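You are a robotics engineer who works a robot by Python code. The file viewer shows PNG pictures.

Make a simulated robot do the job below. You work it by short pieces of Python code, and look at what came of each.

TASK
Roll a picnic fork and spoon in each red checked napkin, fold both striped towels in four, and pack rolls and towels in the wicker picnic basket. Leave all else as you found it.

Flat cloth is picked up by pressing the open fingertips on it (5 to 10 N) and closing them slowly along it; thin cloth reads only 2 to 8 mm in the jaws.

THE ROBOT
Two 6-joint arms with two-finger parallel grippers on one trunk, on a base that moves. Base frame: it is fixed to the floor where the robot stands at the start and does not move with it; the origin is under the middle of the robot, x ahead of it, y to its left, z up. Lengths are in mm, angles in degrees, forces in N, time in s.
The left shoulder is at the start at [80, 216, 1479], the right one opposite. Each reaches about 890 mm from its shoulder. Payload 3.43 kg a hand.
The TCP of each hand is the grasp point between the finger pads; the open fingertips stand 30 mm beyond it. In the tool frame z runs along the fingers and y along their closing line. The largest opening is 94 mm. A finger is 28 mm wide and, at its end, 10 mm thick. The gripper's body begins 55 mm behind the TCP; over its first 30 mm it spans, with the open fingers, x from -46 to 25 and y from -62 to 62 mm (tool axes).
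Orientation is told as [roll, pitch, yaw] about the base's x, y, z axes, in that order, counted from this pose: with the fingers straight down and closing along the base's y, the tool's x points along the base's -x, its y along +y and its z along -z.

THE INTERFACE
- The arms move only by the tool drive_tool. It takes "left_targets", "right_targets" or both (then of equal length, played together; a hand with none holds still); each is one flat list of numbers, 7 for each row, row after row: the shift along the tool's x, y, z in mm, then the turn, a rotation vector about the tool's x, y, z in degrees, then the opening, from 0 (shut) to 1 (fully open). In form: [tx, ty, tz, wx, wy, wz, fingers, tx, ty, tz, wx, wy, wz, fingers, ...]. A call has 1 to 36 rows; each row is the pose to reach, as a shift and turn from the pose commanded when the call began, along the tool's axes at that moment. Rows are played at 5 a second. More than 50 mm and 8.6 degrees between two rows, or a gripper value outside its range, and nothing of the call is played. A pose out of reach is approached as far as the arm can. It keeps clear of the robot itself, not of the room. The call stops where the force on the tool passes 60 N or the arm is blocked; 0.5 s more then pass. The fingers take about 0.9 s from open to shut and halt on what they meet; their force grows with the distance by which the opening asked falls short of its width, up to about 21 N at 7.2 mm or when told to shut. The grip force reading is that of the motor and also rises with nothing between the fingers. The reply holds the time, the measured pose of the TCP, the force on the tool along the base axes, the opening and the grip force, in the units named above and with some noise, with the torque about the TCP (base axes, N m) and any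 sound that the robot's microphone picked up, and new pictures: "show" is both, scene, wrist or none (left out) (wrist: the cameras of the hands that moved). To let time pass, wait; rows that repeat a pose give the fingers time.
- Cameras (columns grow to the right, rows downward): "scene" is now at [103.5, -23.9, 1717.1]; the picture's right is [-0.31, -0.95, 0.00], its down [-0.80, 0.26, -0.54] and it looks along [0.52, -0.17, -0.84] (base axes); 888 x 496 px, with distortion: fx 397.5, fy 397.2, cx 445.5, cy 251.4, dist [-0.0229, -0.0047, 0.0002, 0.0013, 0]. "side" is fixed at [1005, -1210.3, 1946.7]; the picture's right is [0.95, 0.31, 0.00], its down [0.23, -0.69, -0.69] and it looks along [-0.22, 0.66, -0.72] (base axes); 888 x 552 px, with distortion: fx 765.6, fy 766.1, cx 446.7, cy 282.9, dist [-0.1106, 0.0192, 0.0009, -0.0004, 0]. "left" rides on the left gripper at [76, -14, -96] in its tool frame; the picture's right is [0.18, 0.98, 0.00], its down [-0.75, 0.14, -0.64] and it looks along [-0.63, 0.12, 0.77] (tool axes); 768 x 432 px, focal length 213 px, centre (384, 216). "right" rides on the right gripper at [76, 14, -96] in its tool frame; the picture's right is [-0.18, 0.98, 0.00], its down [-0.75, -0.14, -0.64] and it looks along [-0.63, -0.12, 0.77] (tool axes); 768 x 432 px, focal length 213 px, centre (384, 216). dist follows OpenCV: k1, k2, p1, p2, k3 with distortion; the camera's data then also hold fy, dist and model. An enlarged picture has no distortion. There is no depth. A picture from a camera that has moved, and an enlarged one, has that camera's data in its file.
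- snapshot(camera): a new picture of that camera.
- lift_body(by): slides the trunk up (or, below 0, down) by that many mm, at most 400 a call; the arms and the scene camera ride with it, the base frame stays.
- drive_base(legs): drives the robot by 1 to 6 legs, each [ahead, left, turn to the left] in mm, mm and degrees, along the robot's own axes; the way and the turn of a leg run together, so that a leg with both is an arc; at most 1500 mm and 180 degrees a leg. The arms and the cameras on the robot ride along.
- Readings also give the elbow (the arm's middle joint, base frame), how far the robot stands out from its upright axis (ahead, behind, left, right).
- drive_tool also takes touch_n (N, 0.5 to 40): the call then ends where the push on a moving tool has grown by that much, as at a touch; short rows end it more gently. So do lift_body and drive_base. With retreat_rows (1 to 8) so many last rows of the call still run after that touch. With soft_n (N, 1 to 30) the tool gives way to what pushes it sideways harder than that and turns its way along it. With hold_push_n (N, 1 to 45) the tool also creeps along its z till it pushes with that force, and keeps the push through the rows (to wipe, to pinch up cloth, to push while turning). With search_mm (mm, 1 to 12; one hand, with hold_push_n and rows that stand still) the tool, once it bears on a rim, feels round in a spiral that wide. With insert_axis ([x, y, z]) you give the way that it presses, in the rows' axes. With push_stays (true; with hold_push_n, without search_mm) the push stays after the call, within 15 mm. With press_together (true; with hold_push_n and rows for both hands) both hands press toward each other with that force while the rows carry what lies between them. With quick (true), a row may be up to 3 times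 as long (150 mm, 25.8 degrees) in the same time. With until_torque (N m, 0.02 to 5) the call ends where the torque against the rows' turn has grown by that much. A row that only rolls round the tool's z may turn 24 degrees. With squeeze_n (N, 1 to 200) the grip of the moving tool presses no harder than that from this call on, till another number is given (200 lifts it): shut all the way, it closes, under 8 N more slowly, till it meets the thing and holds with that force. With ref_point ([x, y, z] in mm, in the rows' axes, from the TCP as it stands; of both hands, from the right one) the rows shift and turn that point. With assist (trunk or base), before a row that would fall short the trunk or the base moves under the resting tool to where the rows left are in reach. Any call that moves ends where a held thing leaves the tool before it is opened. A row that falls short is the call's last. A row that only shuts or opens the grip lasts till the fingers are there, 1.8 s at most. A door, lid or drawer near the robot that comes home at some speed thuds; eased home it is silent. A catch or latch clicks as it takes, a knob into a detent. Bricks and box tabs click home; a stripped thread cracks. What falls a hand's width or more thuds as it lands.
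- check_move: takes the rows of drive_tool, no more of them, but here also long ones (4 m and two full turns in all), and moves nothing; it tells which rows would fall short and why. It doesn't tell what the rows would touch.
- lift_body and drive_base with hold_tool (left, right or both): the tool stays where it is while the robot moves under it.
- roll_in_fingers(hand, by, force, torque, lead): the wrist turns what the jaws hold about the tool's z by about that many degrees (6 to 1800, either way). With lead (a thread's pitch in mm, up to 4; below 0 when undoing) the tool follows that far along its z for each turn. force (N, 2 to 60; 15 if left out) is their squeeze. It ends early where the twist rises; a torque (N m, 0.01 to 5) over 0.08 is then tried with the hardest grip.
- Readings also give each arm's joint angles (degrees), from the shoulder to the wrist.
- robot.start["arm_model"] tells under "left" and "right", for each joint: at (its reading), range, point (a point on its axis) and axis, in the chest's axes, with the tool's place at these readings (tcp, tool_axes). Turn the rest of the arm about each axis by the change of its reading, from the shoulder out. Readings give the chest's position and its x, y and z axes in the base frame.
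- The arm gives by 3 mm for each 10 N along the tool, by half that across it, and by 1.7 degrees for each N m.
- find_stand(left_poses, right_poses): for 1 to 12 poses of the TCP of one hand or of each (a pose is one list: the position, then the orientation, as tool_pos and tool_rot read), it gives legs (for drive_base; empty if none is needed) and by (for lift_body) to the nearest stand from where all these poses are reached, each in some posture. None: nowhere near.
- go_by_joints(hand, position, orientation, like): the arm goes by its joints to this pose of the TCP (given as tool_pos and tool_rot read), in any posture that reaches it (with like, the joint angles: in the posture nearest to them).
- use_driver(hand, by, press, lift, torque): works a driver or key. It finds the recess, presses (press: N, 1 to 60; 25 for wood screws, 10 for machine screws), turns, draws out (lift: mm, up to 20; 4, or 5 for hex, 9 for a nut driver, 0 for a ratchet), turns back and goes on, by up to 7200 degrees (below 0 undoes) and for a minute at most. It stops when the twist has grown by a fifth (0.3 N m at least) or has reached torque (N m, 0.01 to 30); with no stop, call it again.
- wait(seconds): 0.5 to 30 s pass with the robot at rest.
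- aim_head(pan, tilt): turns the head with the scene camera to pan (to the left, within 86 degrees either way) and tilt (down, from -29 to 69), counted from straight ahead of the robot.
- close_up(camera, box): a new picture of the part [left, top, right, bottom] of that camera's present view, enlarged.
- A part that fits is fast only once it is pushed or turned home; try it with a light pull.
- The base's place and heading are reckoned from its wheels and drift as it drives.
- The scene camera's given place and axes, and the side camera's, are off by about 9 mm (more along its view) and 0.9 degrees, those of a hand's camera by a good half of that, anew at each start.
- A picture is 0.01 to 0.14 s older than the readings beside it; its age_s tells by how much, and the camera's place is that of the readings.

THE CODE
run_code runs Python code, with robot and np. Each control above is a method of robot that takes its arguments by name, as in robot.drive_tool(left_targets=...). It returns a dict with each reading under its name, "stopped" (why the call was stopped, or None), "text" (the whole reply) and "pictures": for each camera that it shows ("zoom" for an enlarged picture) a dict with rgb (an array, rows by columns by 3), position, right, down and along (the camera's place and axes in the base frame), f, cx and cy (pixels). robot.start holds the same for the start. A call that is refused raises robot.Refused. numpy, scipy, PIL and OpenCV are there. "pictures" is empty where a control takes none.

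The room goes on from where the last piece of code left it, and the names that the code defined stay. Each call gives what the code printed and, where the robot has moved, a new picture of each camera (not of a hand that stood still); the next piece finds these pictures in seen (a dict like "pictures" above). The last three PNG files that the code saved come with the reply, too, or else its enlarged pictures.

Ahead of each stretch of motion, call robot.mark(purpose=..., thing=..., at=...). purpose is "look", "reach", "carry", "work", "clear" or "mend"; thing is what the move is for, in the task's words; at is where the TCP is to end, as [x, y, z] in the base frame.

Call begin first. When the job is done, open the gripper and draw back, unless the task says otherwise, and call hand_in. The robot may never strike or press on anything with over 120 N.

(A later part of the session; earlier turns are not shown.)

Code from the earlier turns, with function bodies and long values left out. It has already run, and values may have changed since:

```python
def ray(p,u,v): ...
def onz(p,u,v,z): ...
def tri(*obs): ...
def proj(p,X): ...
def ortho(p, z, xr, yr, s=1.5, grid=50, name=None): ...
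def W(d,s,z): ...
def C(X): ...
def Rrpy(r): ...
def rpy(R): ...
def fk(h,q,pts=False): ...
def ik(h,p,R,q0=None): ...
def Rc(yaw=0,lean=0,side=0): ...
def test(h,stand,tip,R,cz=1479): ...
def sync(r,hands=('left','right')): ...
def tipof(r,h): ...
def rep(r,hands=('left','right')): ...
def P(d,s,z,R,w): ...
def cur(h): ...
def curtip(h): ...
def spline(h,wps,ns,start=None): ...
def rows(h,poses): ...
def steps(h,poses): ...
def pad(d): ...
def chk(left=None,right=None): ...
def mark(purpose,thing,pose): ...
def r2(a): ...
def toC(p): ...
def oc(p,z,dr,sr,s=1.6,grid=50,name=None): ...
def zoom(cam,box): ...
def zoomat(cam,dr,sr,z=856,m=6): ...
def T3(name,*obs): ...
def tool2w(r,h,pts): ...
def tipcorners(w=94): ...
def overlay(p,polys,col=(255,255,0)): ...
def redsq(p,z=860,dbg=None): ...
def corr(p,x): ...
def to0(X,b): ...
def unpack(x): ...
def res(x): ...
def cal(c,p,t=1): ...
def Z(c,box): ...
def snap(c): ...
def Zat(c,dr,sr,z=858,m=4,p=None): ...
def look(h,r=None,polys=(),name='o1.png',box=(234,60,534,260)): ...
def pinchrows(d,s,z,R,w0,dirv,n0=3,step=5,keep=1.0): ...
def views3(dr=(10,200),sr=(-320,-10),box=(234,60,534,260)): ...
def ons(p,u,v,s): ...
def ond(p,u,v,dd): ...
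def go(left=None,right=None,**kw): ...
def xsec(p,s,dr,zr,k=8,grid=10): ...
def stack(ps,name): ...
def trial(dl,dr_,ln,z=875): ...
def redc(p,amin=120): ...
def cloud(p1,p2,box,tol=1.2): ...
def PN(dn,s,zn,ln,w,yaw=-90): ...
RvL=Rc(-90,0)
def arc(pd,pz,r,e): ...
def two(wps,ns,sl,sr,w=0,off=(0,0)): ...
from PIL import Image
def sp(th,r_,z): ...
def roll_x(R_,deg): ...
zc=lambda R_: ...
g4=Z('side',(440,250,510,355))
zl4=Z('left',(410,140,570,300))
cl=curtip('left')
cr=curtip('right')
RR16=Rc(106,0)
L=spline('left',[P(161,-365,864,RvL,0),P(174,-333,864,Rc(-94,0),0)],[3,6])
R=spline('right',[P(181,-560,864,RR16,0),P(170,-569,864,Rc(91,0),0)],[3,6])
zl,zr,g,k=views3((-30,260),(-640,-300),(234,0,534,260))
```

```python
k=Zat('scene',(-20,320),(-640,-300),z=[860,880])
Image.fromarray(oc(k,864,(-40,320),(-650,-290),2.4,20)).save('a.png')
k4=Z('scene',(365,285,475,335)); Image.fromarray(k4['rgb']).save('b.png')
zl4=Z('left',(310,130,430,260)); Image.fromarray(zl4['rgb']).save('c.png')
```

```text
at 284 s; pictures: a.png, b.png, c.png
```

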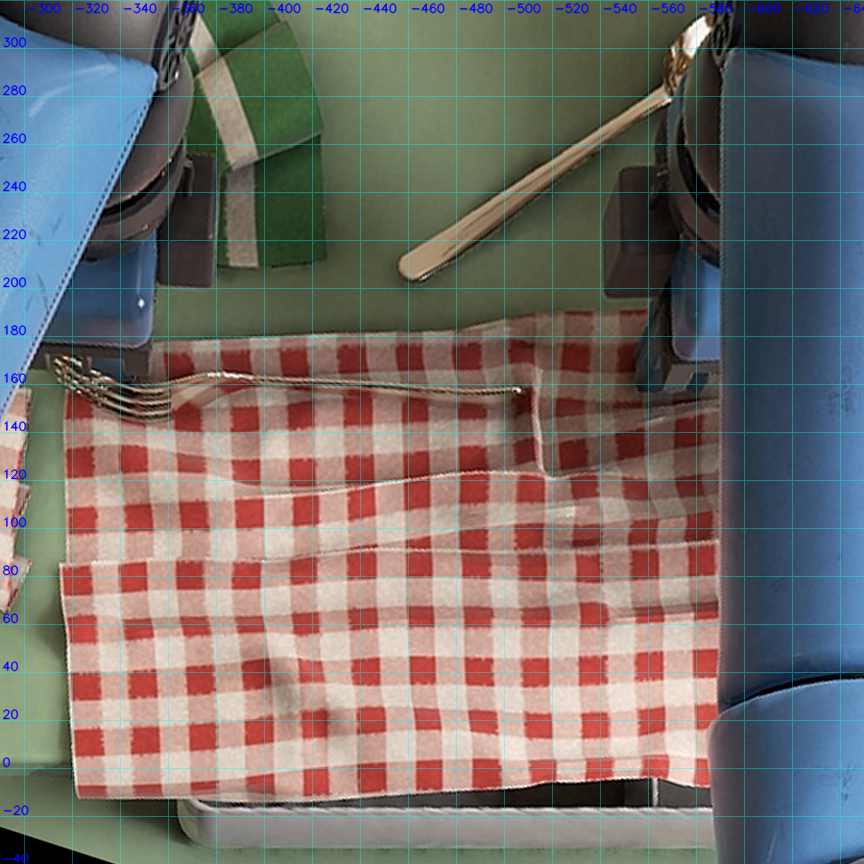

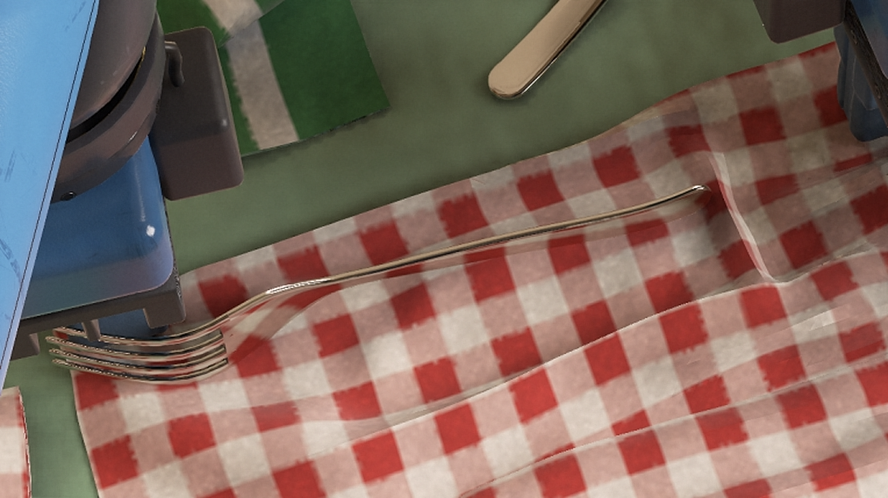

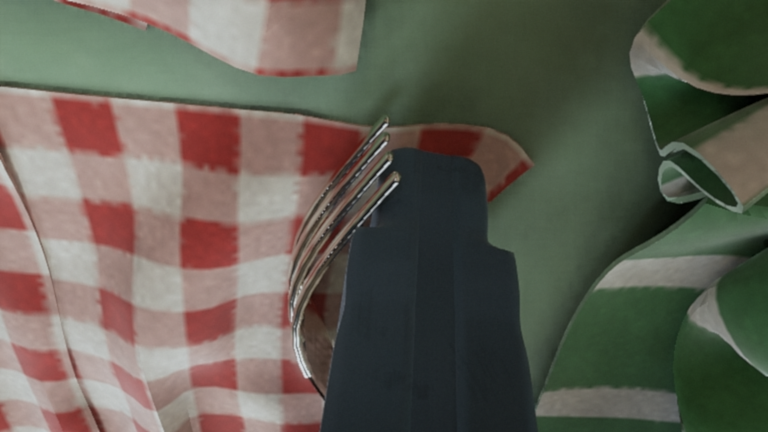

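```python
Rs=Rc(122.5,0)
R=spline('right',[P(172,-568,885,Rc(96,0),8),P(225,-556,903,Rc(112,0),20),P(259,-545,895,Rs,22),P(260.4,-544.6,884,Rs,22)],[2,2,2,1])
chk(None,R)
mark('reach','picnic spoon',R[-1])
r=go(None,R)
zr=Z('right',(264,10,504,280)); Image.fromarray(zr['rgb']).save('a.png')
Image.fromarray(oc(zr,875,(200,330),(-640,-480),5,10)).save('b.png')
```

```text
{'right': (7, (np.float64(32.1), np.float64(8.0)))} every row is in reach
t 286.0 stopped None
  right tip [ 260.3 -545.3  884.7] rot [0.1, -0.2, 130.2] F [-0.3, 0.1, -1.8] w 23.1 g 0.0 q [-1.8, 28.2, 0.0, 58.1, 0.1, -86.5, -120.1]
at 286 s; pictures: scene, right, side, a.png, b.png
```

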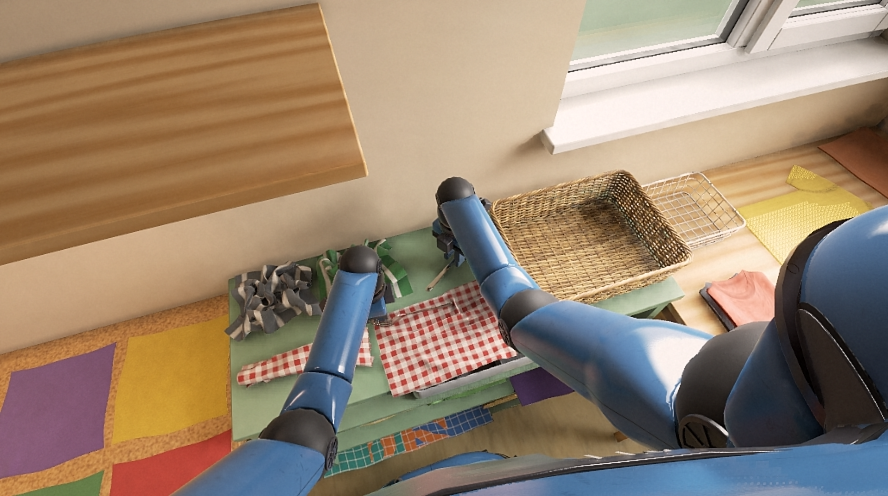

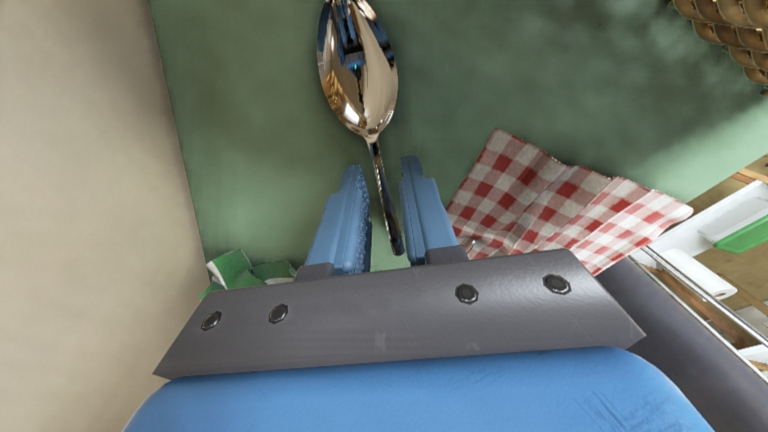

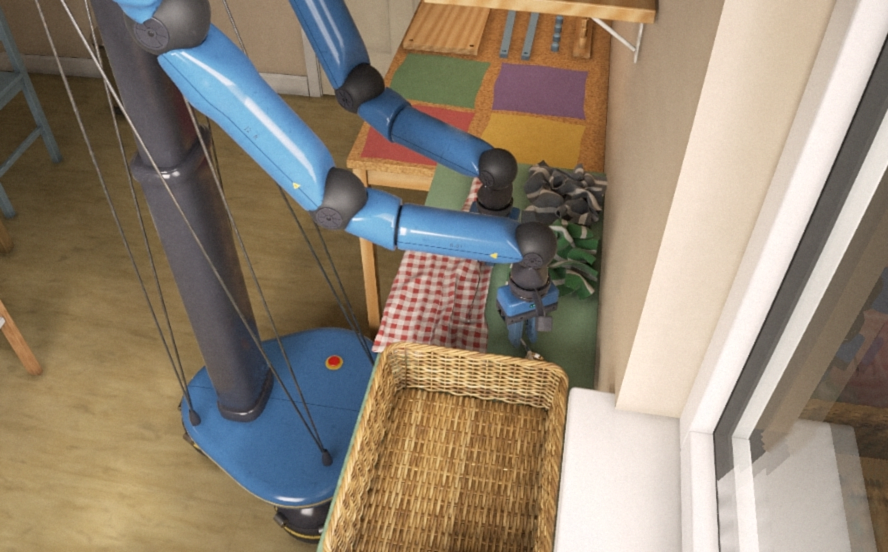

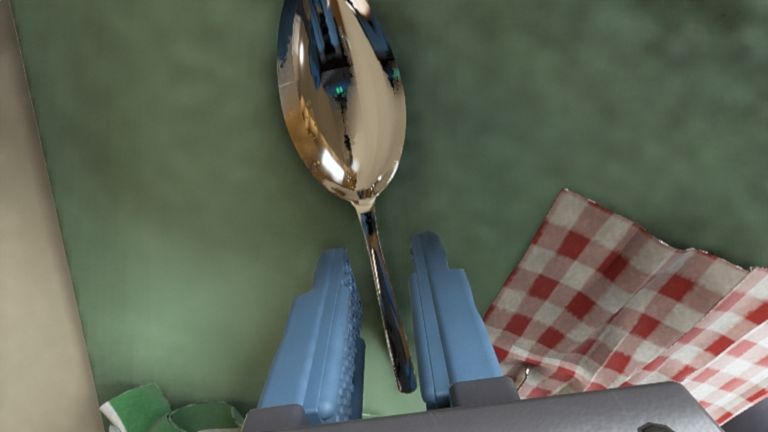

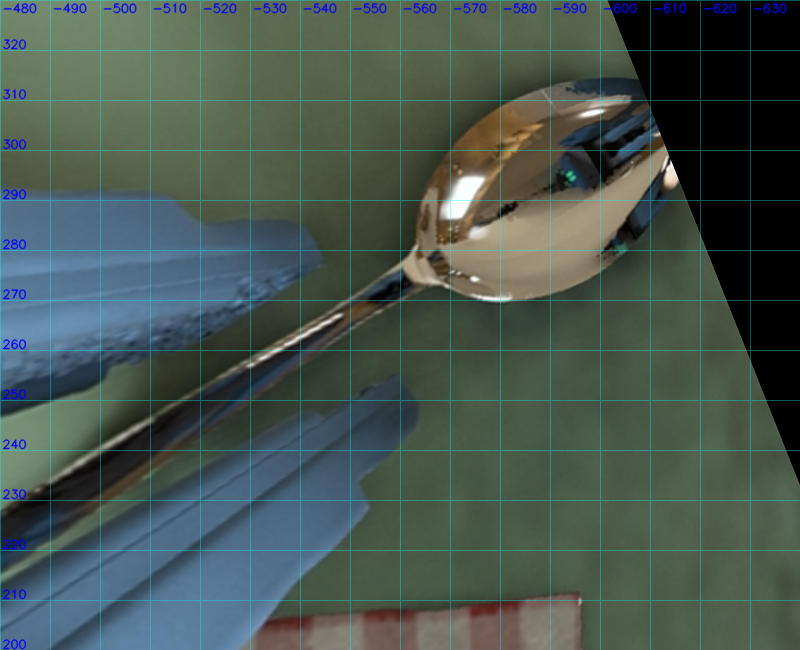

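```python
R=[P(262.5,-543.3,875,Rs,20),P(263,-543,866,Rs,18),P(263,-543,864,Rs,16),P(263,-543,864,Rs,8),P(263,-543,864,Rs,0),P(263,-543,864,Rs,0)]
mark('reach','picnic spoon',R[-1])
r=go(None,R)
k=Zat('scene',(60,320),(-640,-300),z=[860,880])
Image.fromarray(oc(k,864,(40,320),(-650,-290),2.4,20)).save('a.png')
```

```text
t 287.9 stopped None
  right tip [ 263.6 -543.8  864.9] rot [0.1, -0.2, 130.2] F [1.3, -0.3, -0.8] w 6.0 g 21.6 q [-1.9, 30.0, 0.0, 51.5, 0.1, -81.6, -120.0]
at 288 s; pictures: scene, right, side, a.png
```

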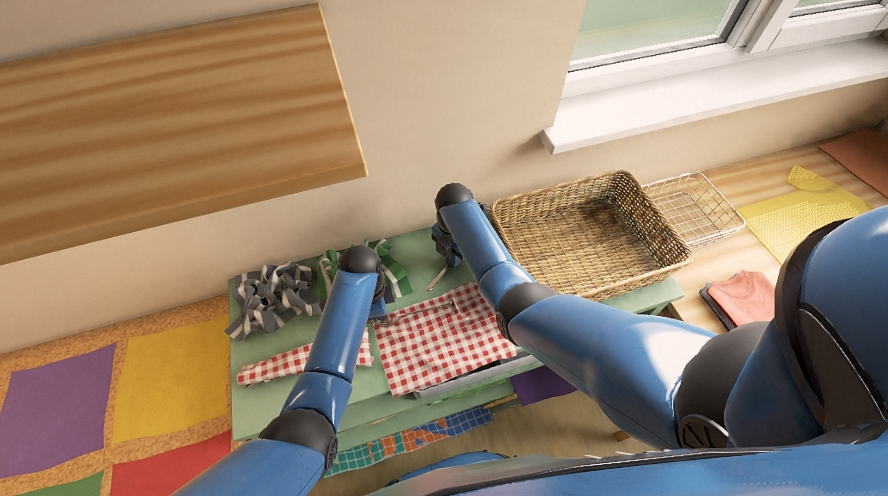

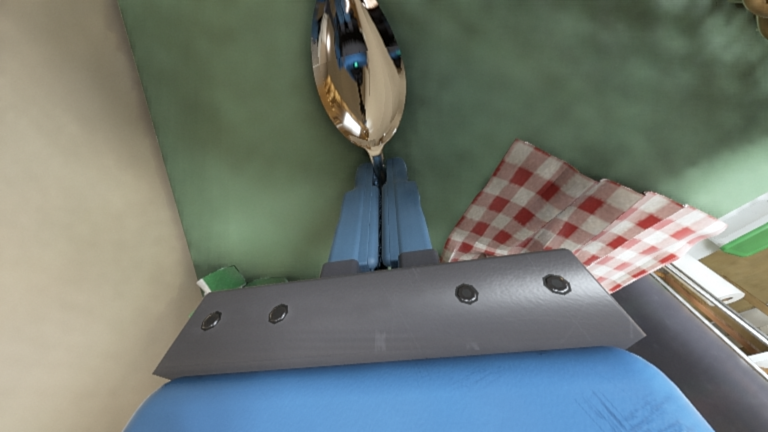

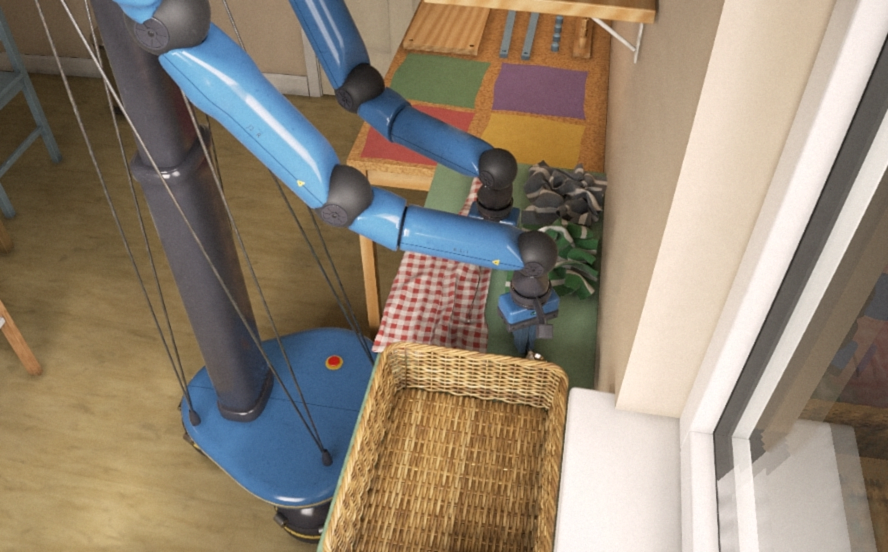

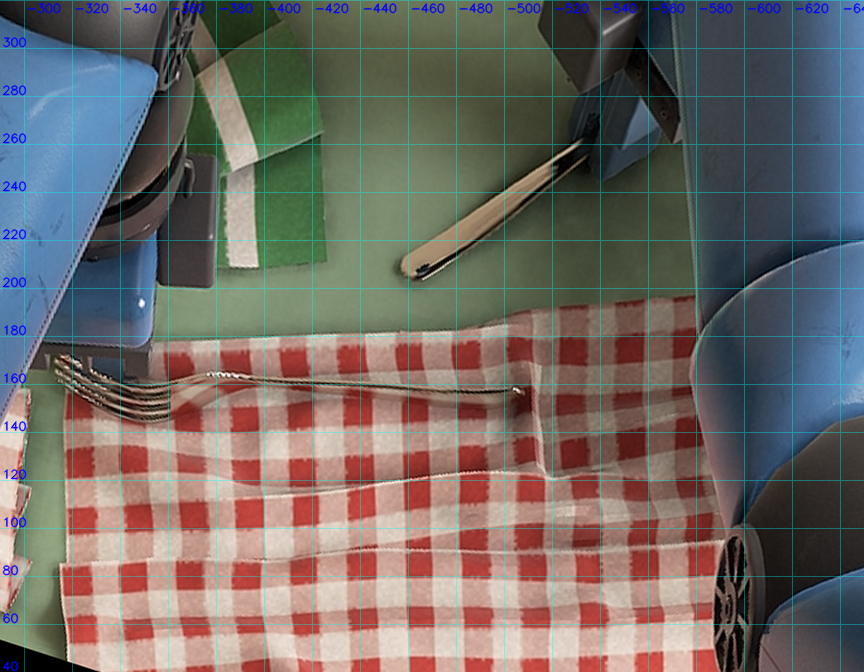

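```python
Rq=Rc(92,0)
R=spline('right',[P(259,-541,888,Rc(121,0),0),P(190,-508,905,Rc(106,0),0),P(112,-468,897,Rc(93,0),0),P(104,-463,878,Rq,0),P(104,-463,866.5,Rq,0)],[2,3,3,2,2])
R+=[P(104,-463,866.5,Rq,0),P(104,-463,866.5,Rq,14),P(104,-463,867,Rq,19),P(104,-463,869,Rq,19)]
R+=spline('right',[P(106,-466,895,Rq,19),P(150,-520,905,Rc(93,0),20),P(192,-566,888,Rc(94,-1.5),22)],[2,2,3],start=R[-1])
chk(None,R)
mark('carry','picnic spoon',R[11])
r=go(None,R)
k=Zat('scene',(60,260),(-640,-300),z=[860,880])
Image.fromarray(oc(k,864,(40,260),(-650,-290),2.4,20)).save('a.png')
zr=Z('right',(234,60,534,280)); Image.fromarray(zr['rgb']).save('b.png')
```

```text
{'right': (23, (np.float64(40.7), np.float64(5.0)))} every row is in reach
t 293.6 stopped None
  right tip [ 193.2 -566.6  888.8] rot [1.7, -0.5, 101.6] F [0.4, 1.2, -0.7] w 22.0 g 0.1 q [0.7, 16.4, 0.0, 77.1, 0.4, -95.1, -94.0]
at 294 s; pictures: scene, right, side, a.png, b.png
```

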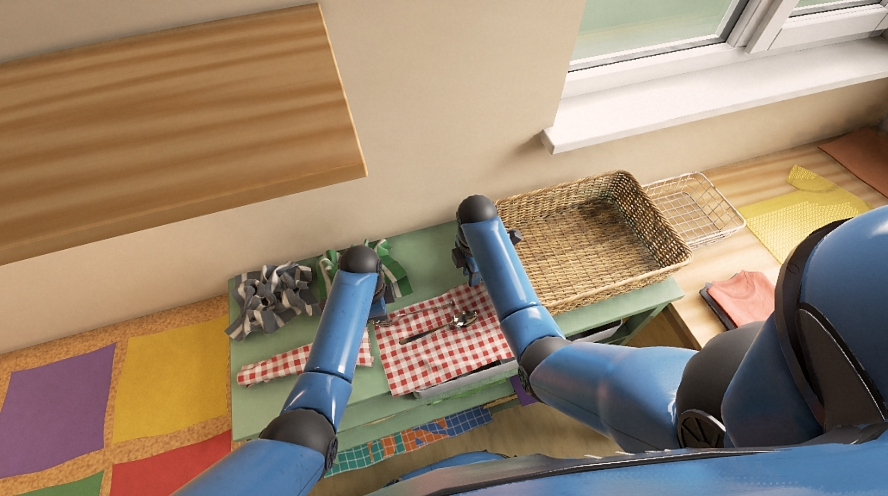

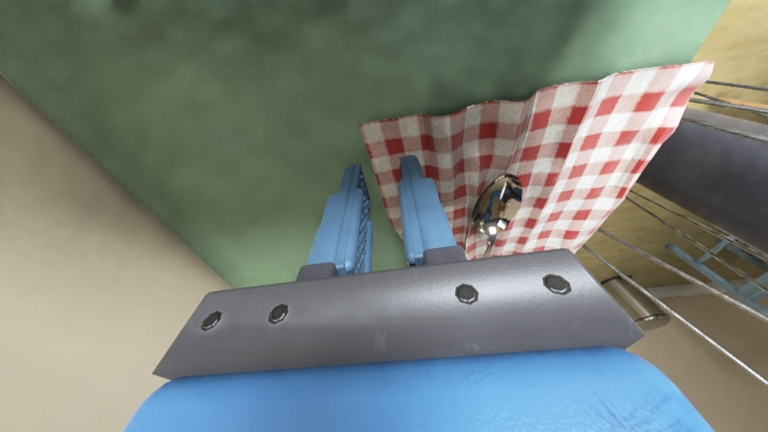

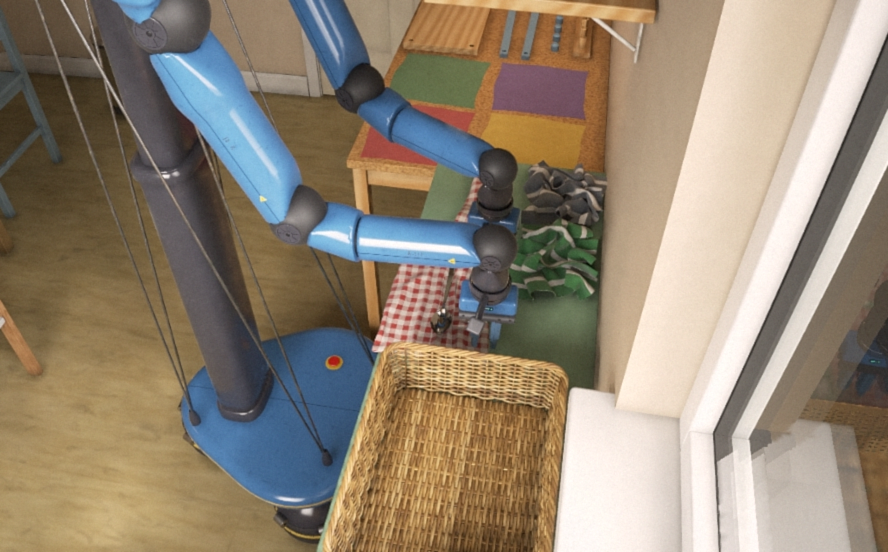

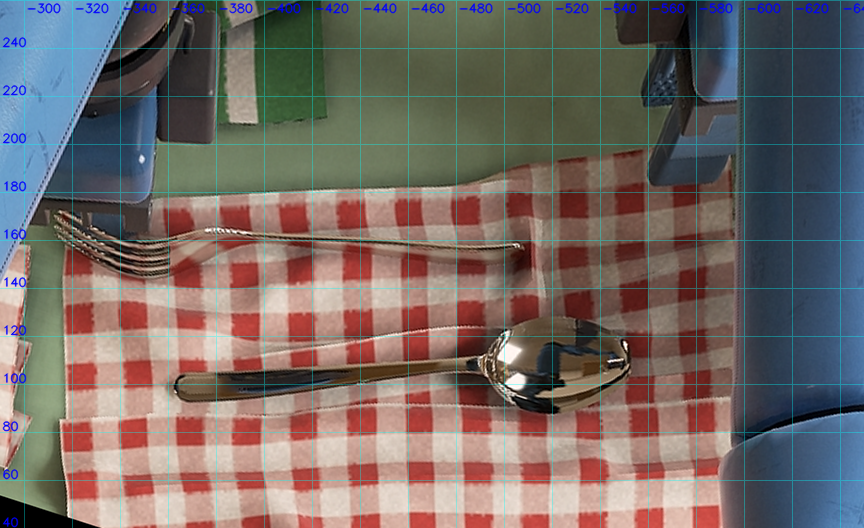

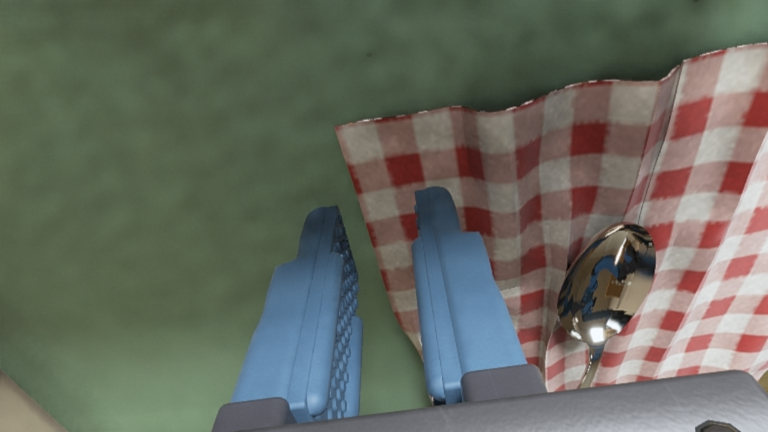

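```python
print(curtip('left'))
L=spline('left',[P(177,-334,886,Rc(-93,0),6),P(165,-372,903,Rc(-91,0),20),P(153,-404,897,RvL,22),P(152,-405,888,RvL,22)],[2,2,2,1])
mark('reach','picnic fork',L[-1])
r=go(L,None)
zl=Z('left',(284,20,484,260)); Image.fromarray(zl['rgb']).save('a.png')
Image.fromarray(oc(zl,879,(100,200),(-480,-300),4.5,10)).save('b.png')
```

```text
[ 173.9 -332.2  858.9]
t 295.6 stopped None
  left tip [ 151.8 -405.4  887.7] rot [0.1, 0.6, -82.1] F [-0.4, -1.6, -2.1] w 23.0 g 0.1 q [-34.0, 23.1, 0.0, 66.9, -0.6, -90.2, -56.4]
at 296 s; pictures: scene, left, side, a.png, b.png
```

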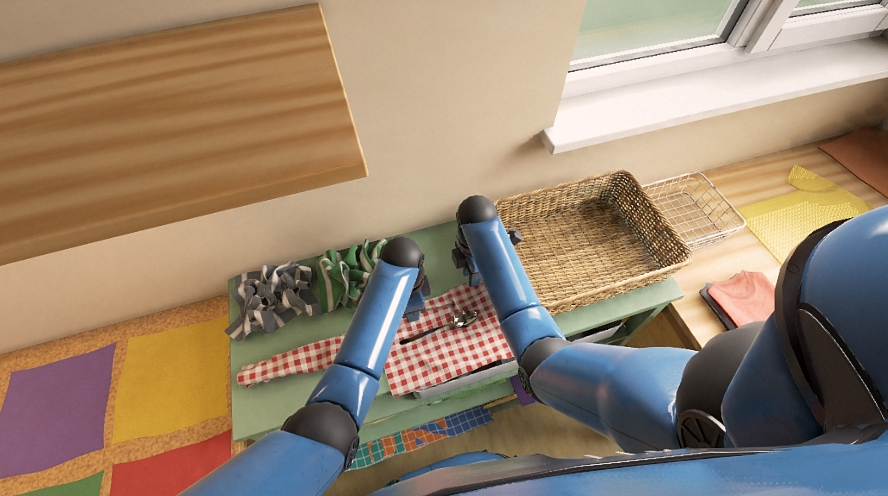

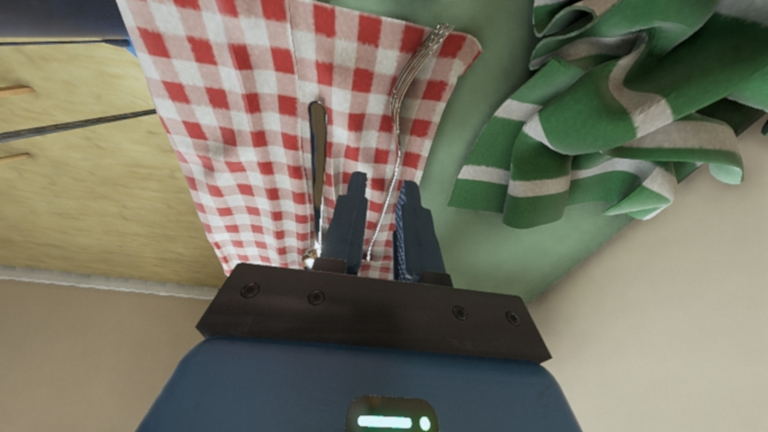

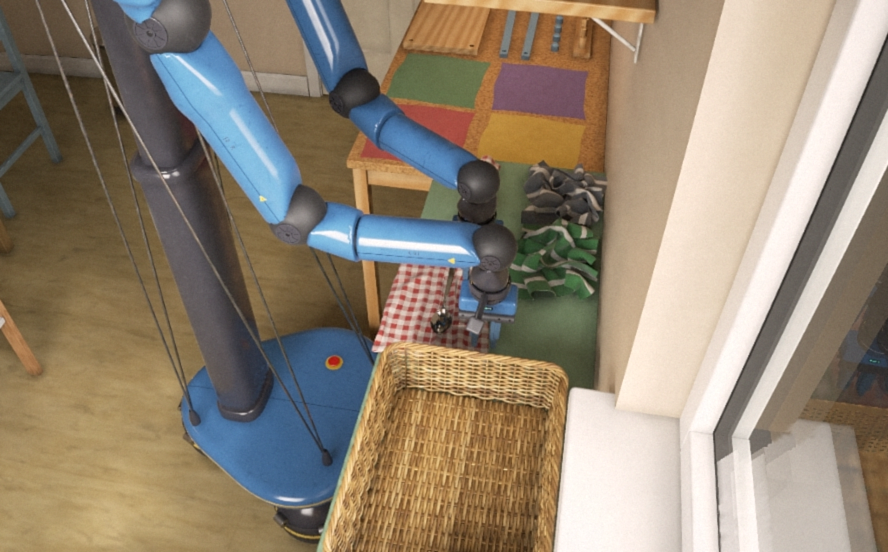

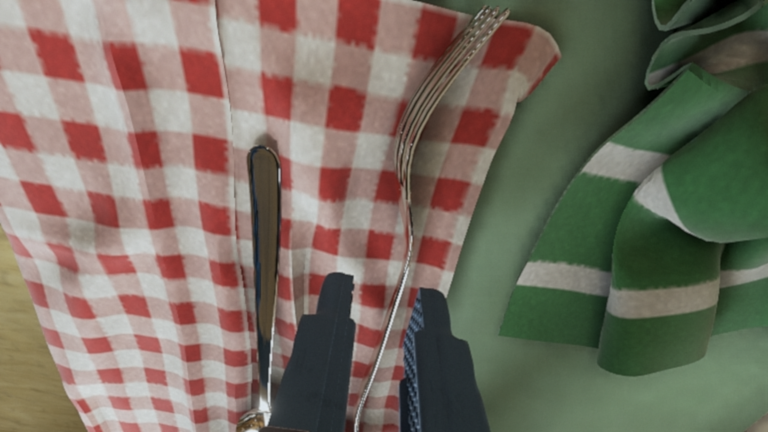

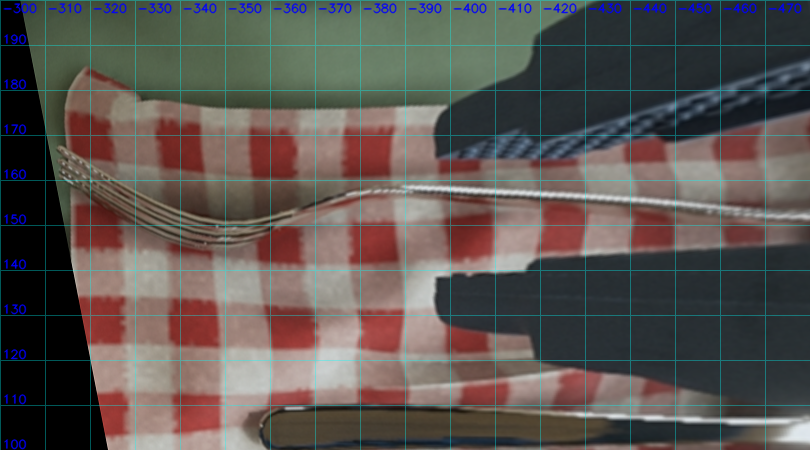

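```python
Rk=Rc(-93.5,0)
L=[P(156,-405,878,Rk,19),P(156.5,-405,869,Rk,17),P(156.5,-405,868,Rk,14),P(156.5,-405,868,Rk,6),P(156.5,-405,868,Rk,0),P(156.5,-405,868,Rk,0)]
mark('reach','picnic fork',L[-1])
r=go(L,None)
Rk2=Rc(-89,0)
L=spline('left',[P(155,-409,881,Rc(-93,0),0),P(138,-445,884,Rc(-90,0),0),P(128,-452,877,Rk2,0),P(127,-452,869,Rk2,0)],[2,3,2,2])
mark('carry','picnic fork',L[-1])
r=go(L,None)
zl=Z('left',(234,20,534,280)); Image.fromarray(zl['rgb']).save('a.png')
zr=Z('right',(400,120,600,280)); Image.fromarray(zr['rgb']).save('b.png')
k=Zat('scene',(60,260),(-640,-300),z=[860,880])
Image.fromarray(oc(k,864,(40,260),(-650,-290),2.4,20)).save('c.png')
```

```text
t 297.3 stopped None
  left tip [ 156.4 -405.4  868.3] rot [0.1, 0.6, -85.7] F [0.6, -0.6, -2.0] w 2.5 g 21.3 q [-33.8, 24.4, 0.0, 61.3, -0.6, -85.9, -60.2]
t 299.5 stopped None
  left tip [ 127.2 -452.8  868.7] rot [0.0, 0.3, -81.4] F [0.4, -1.3, -0.4] w 2.5 g 21.7 q [-40.0, 25.3, 0.0, 60.0, -0.2, -85.4, -49.7]
at 300 s; pictures: scene, left, side, a.png, b.png, c.png
```

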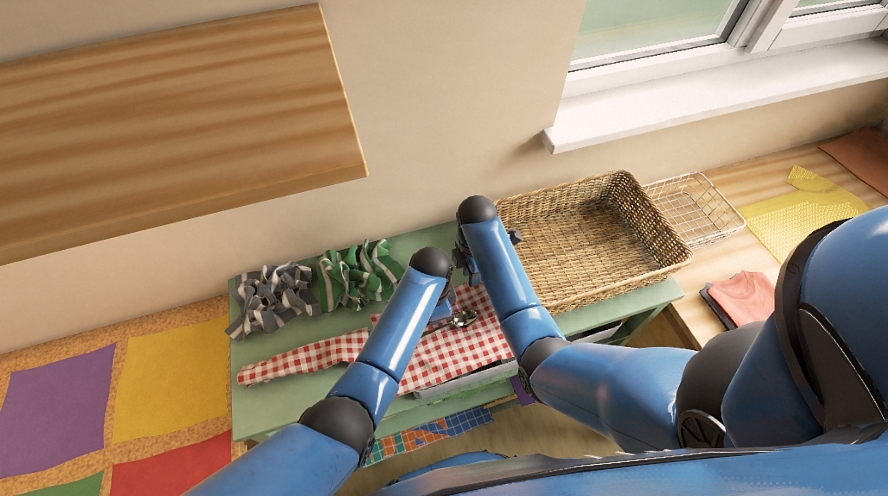

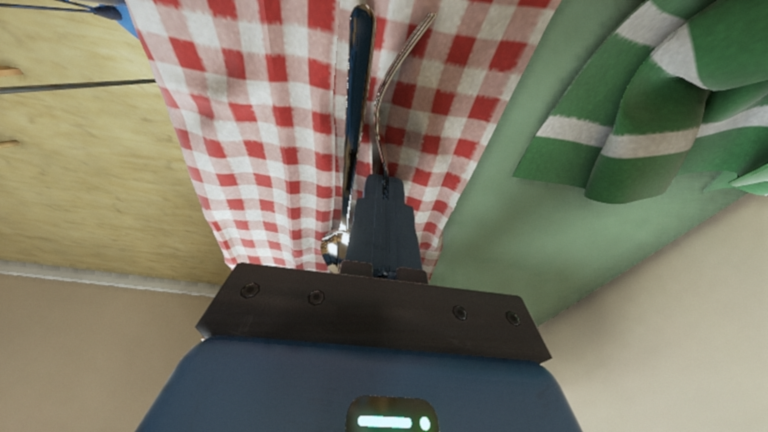

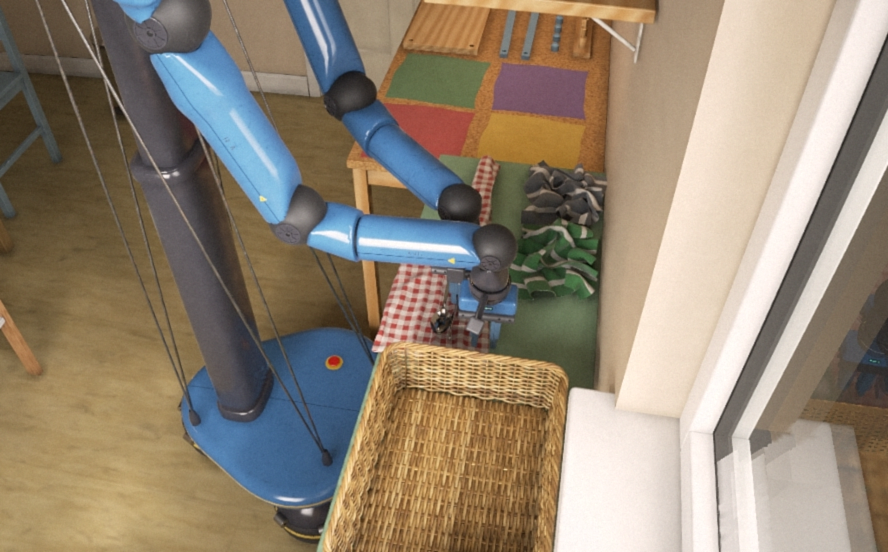

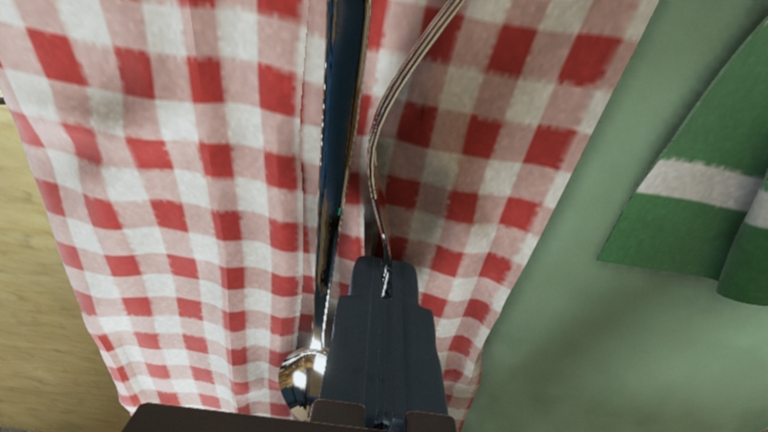

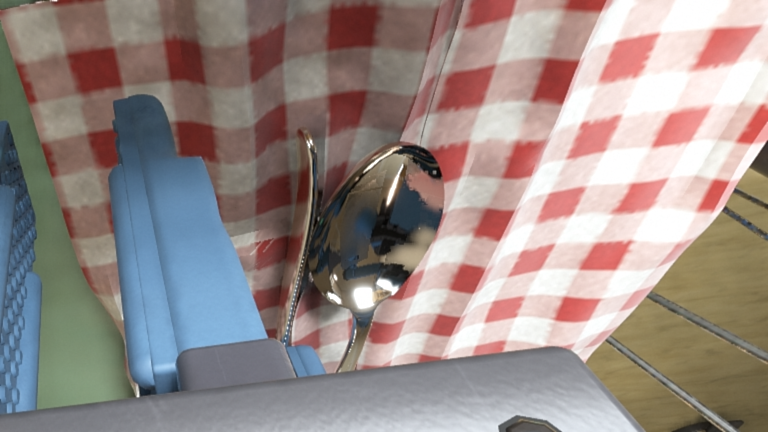

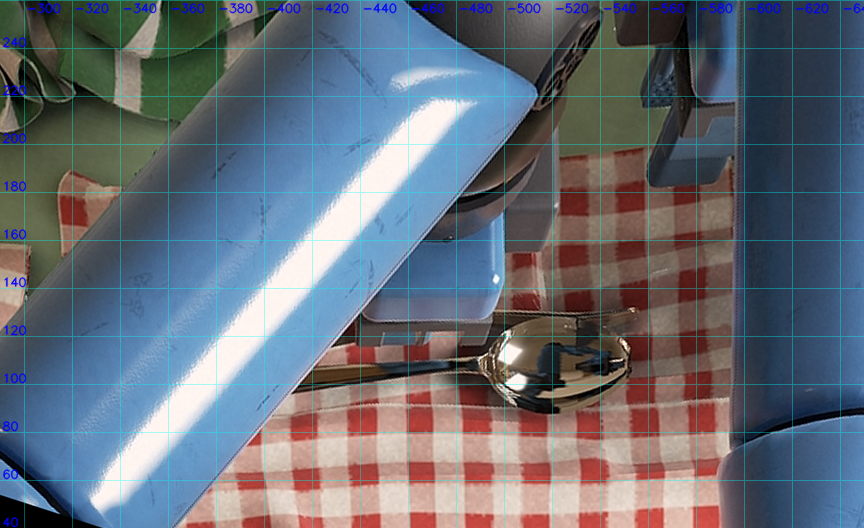

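```python
RhL=Rc(-90,-1.5);RhR=roll_x(Rc(94,0),-1.5)
L=[P(127,-452,868.5,Rk2,0),P(127,-452,868.5,Rk2,13),P(129,-452,869,Rk2,13),P(129,-452,871,Rk2,13)]
L+=spline('left',[P(131,-448,897,Rk2,15),P(158,-385,905,Rc(-90,-1),20),P(172,-350,890,RhL,20),P(173,-347,876,RhL,20)],[2,2,2,2],start=L[-1])
R=[cur('right')]*8+spline('right',[P(195,-568,876,RhR,20)],[4])
chk(L,R)
mark('reach','red checked napkin',L[-1])
r=go(L,R)
zl=Z('left',(234,60,534,280)); zr=Z('right',(234,60,534,280))
Image.fromarray(np.hstack([oc(zl,862,(80,230),(-400,-290),4,10),oc(zr,862,(80,230),(-620,-510),4,10)])).save('a.png')
Image.fromarray(np.hstack([zl['rgb'],zr['rgb']])).save('b.png')
k=Zat('scene',(60,260),(-640,-300),z=[860,880])
Image.fromarray(oc(k,864,(40,260),(-650,-290),2.4,20)).save('c.png')
```

```text
{'left': (12, (np.float64(39.5), np.float64(0.7))), 'right': (12, (np.float64(3.1), np.float64(0.0)))} every row is in reach
t 302.9 stopped None
  left tip [ 172.9 -347.7  876.2] rot [-1.4, 0.5, -82.1] F [0.3, 0.3, -0.2] w 20.0 g 0.0 q [-26.6, 22.3, 0.0, 66.0, 0.1, -89.7, -63.8]
  right tip [ 196.1 -568.6  876.4] rot [1.9, 0.0, 101.6] F [0.6, 0.4, -0.9] w 19.0 g 0.2 q [0.7, 17.1, 0.0, 73.8, -0.2, -92.8, -94.0]
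at 303 s; pictures: scene, right, left, side, a.png, b.png, c.png
```

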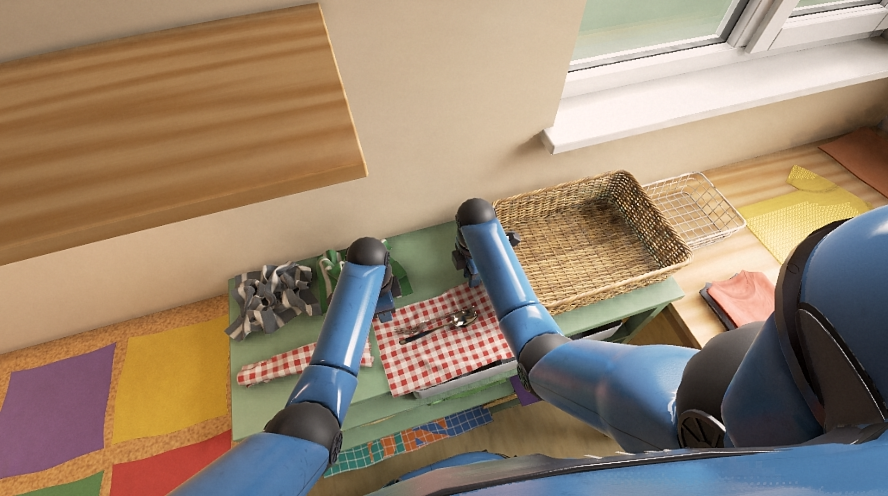

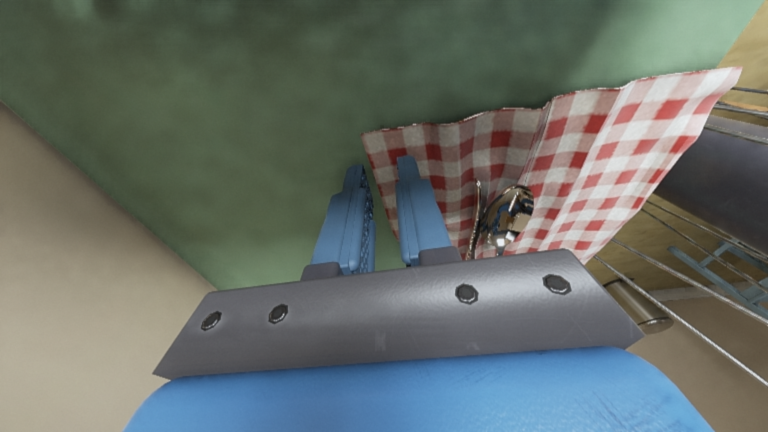

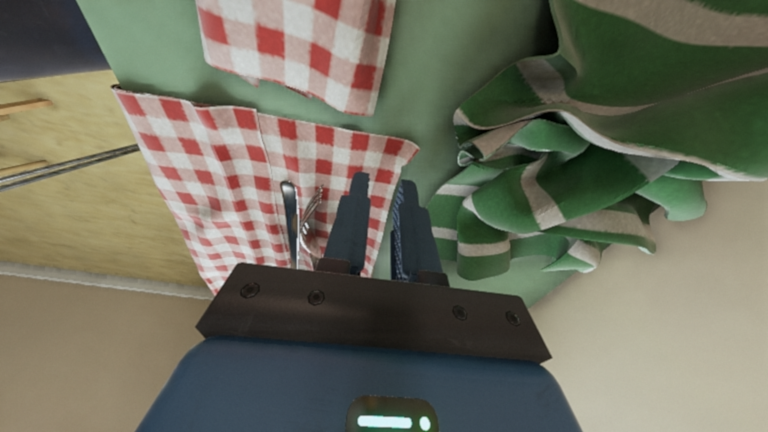

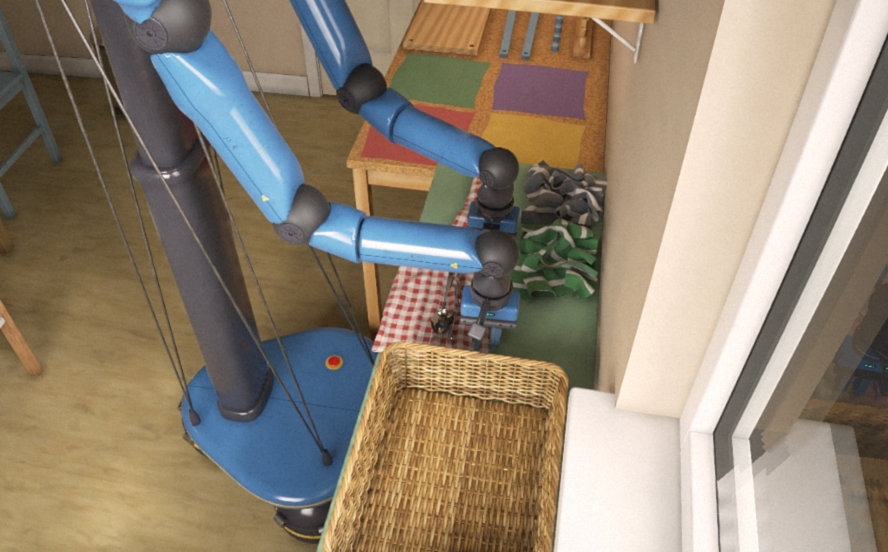

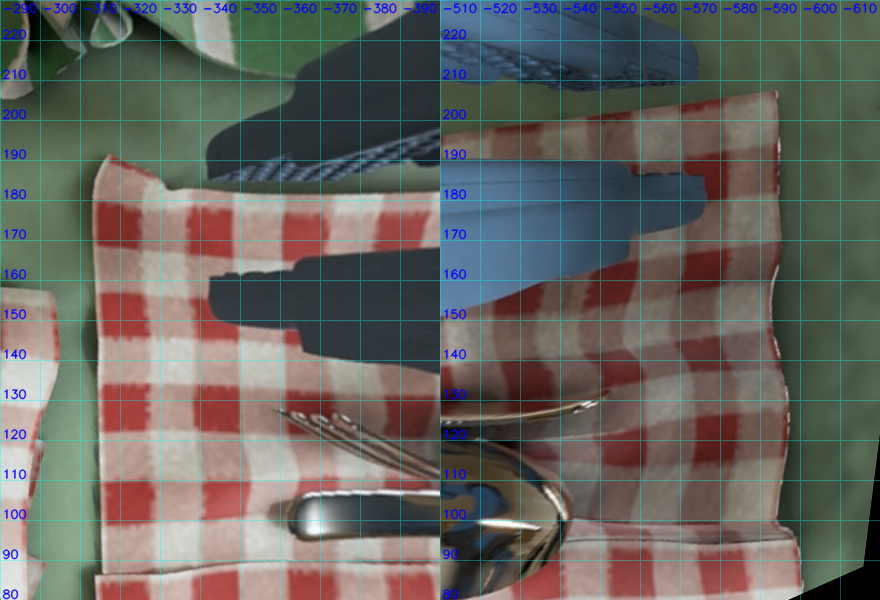

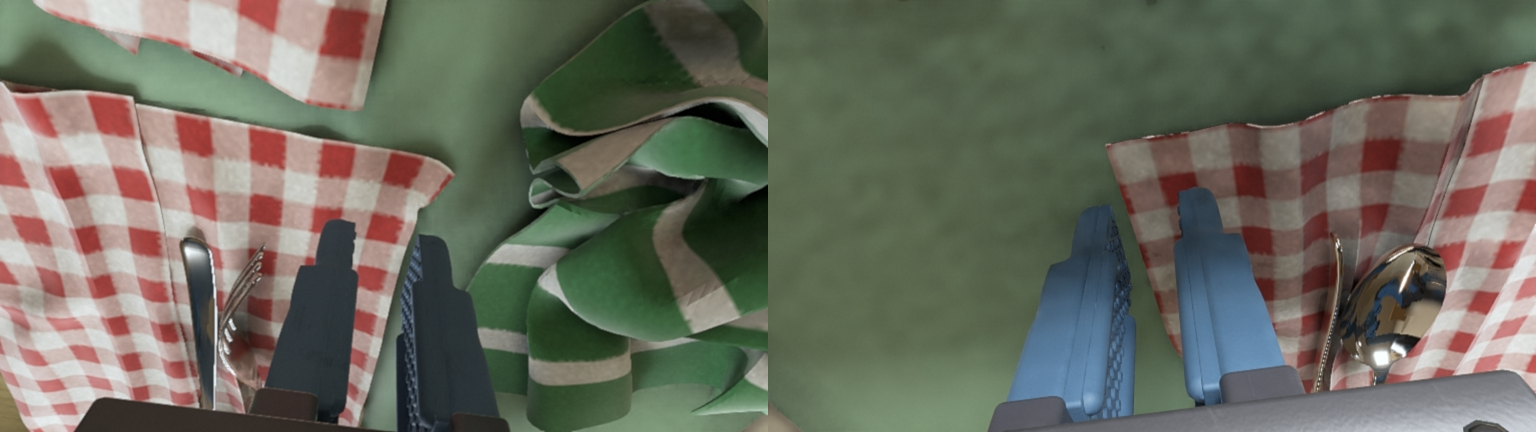

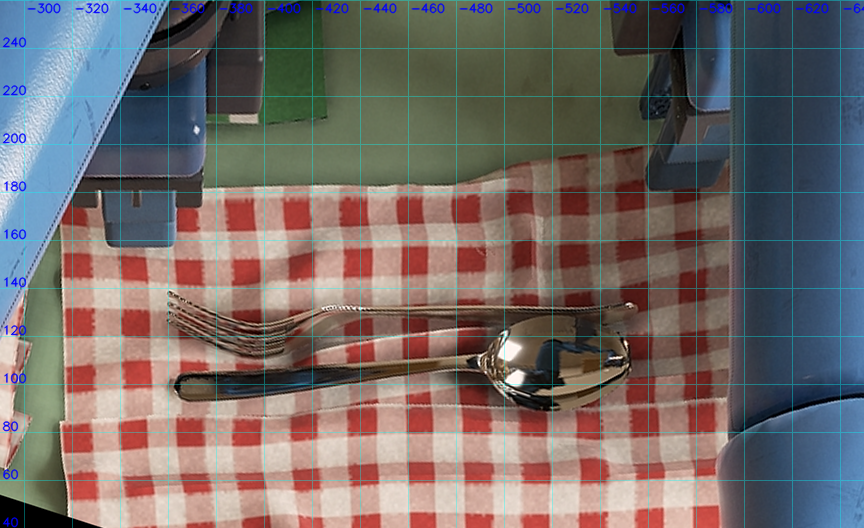

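```python
RhR=roll_x(Rc(97,0),-1.5)
r=go([P(175,-343,869,RhL,20),P(175,-342,863.5,RhL,20)],[P(197,-569,869,RhR,20),P(197,-570,863.5,RhR,20)])
r=go(pinchrows(175,-342,861.5,RhL,20,(-1,0),4,4),pinchrows(197,-570,861.5,RhR,20,(-0.99,-0.12),4,4),hold_push_n=6)
zl=Z('left',(284,100,484,250)); zr=Z('right',(284,100,484,250)); Image.fromarray(np.hstack([zl['rgb'],zr['rgb']])).save('b.png')
print(curtip('left'),curtip('right'))
```

```text
t 303.8 stopped None
  left tip [ 174.8 -342.1  863.9] rot [-1.4, 0.5, -82.1] F [0.7, 0.4, -2.0] w 20.0 g 0.0 q [-25.9, 22.6, 0.0, 63.3, 0.1, -87.3, -64.5]
  right tip [ 197.6 -569.9  864.6] rot [2.0, 0.0, 104.6] F [0.0, 0.1, -1.4] w 19.0 g 0.1 q [0.8, 17.7, 0.0, 70.9, -0.3, -90.4, -97.2]
t 306.5 stopped None
  left tip [ 169.6 -342.5  860.9] rot [-1.1, 0.4, -82.1] F [0.8, -0.7, 5.8] w 2.1 g 21.1 q [-26.2, 21.8, 0.0, 63.9, 0.1, -86.9, -64.2]
  right tip [ 192.5 -570.7  861.1] rot [1.5, 0.0, 104.7] F [3.3, 0.5, 6.1] w 4.8 g 2.8 q [1.0, 16.7, 0.0, 71.5, -0.2, -89.8, -97.4]
[ 169.2 -342.   857.2] [ 190.6 -570.7  857.2]
at 307 s; pictures: scene, right, left, side, b.png
```

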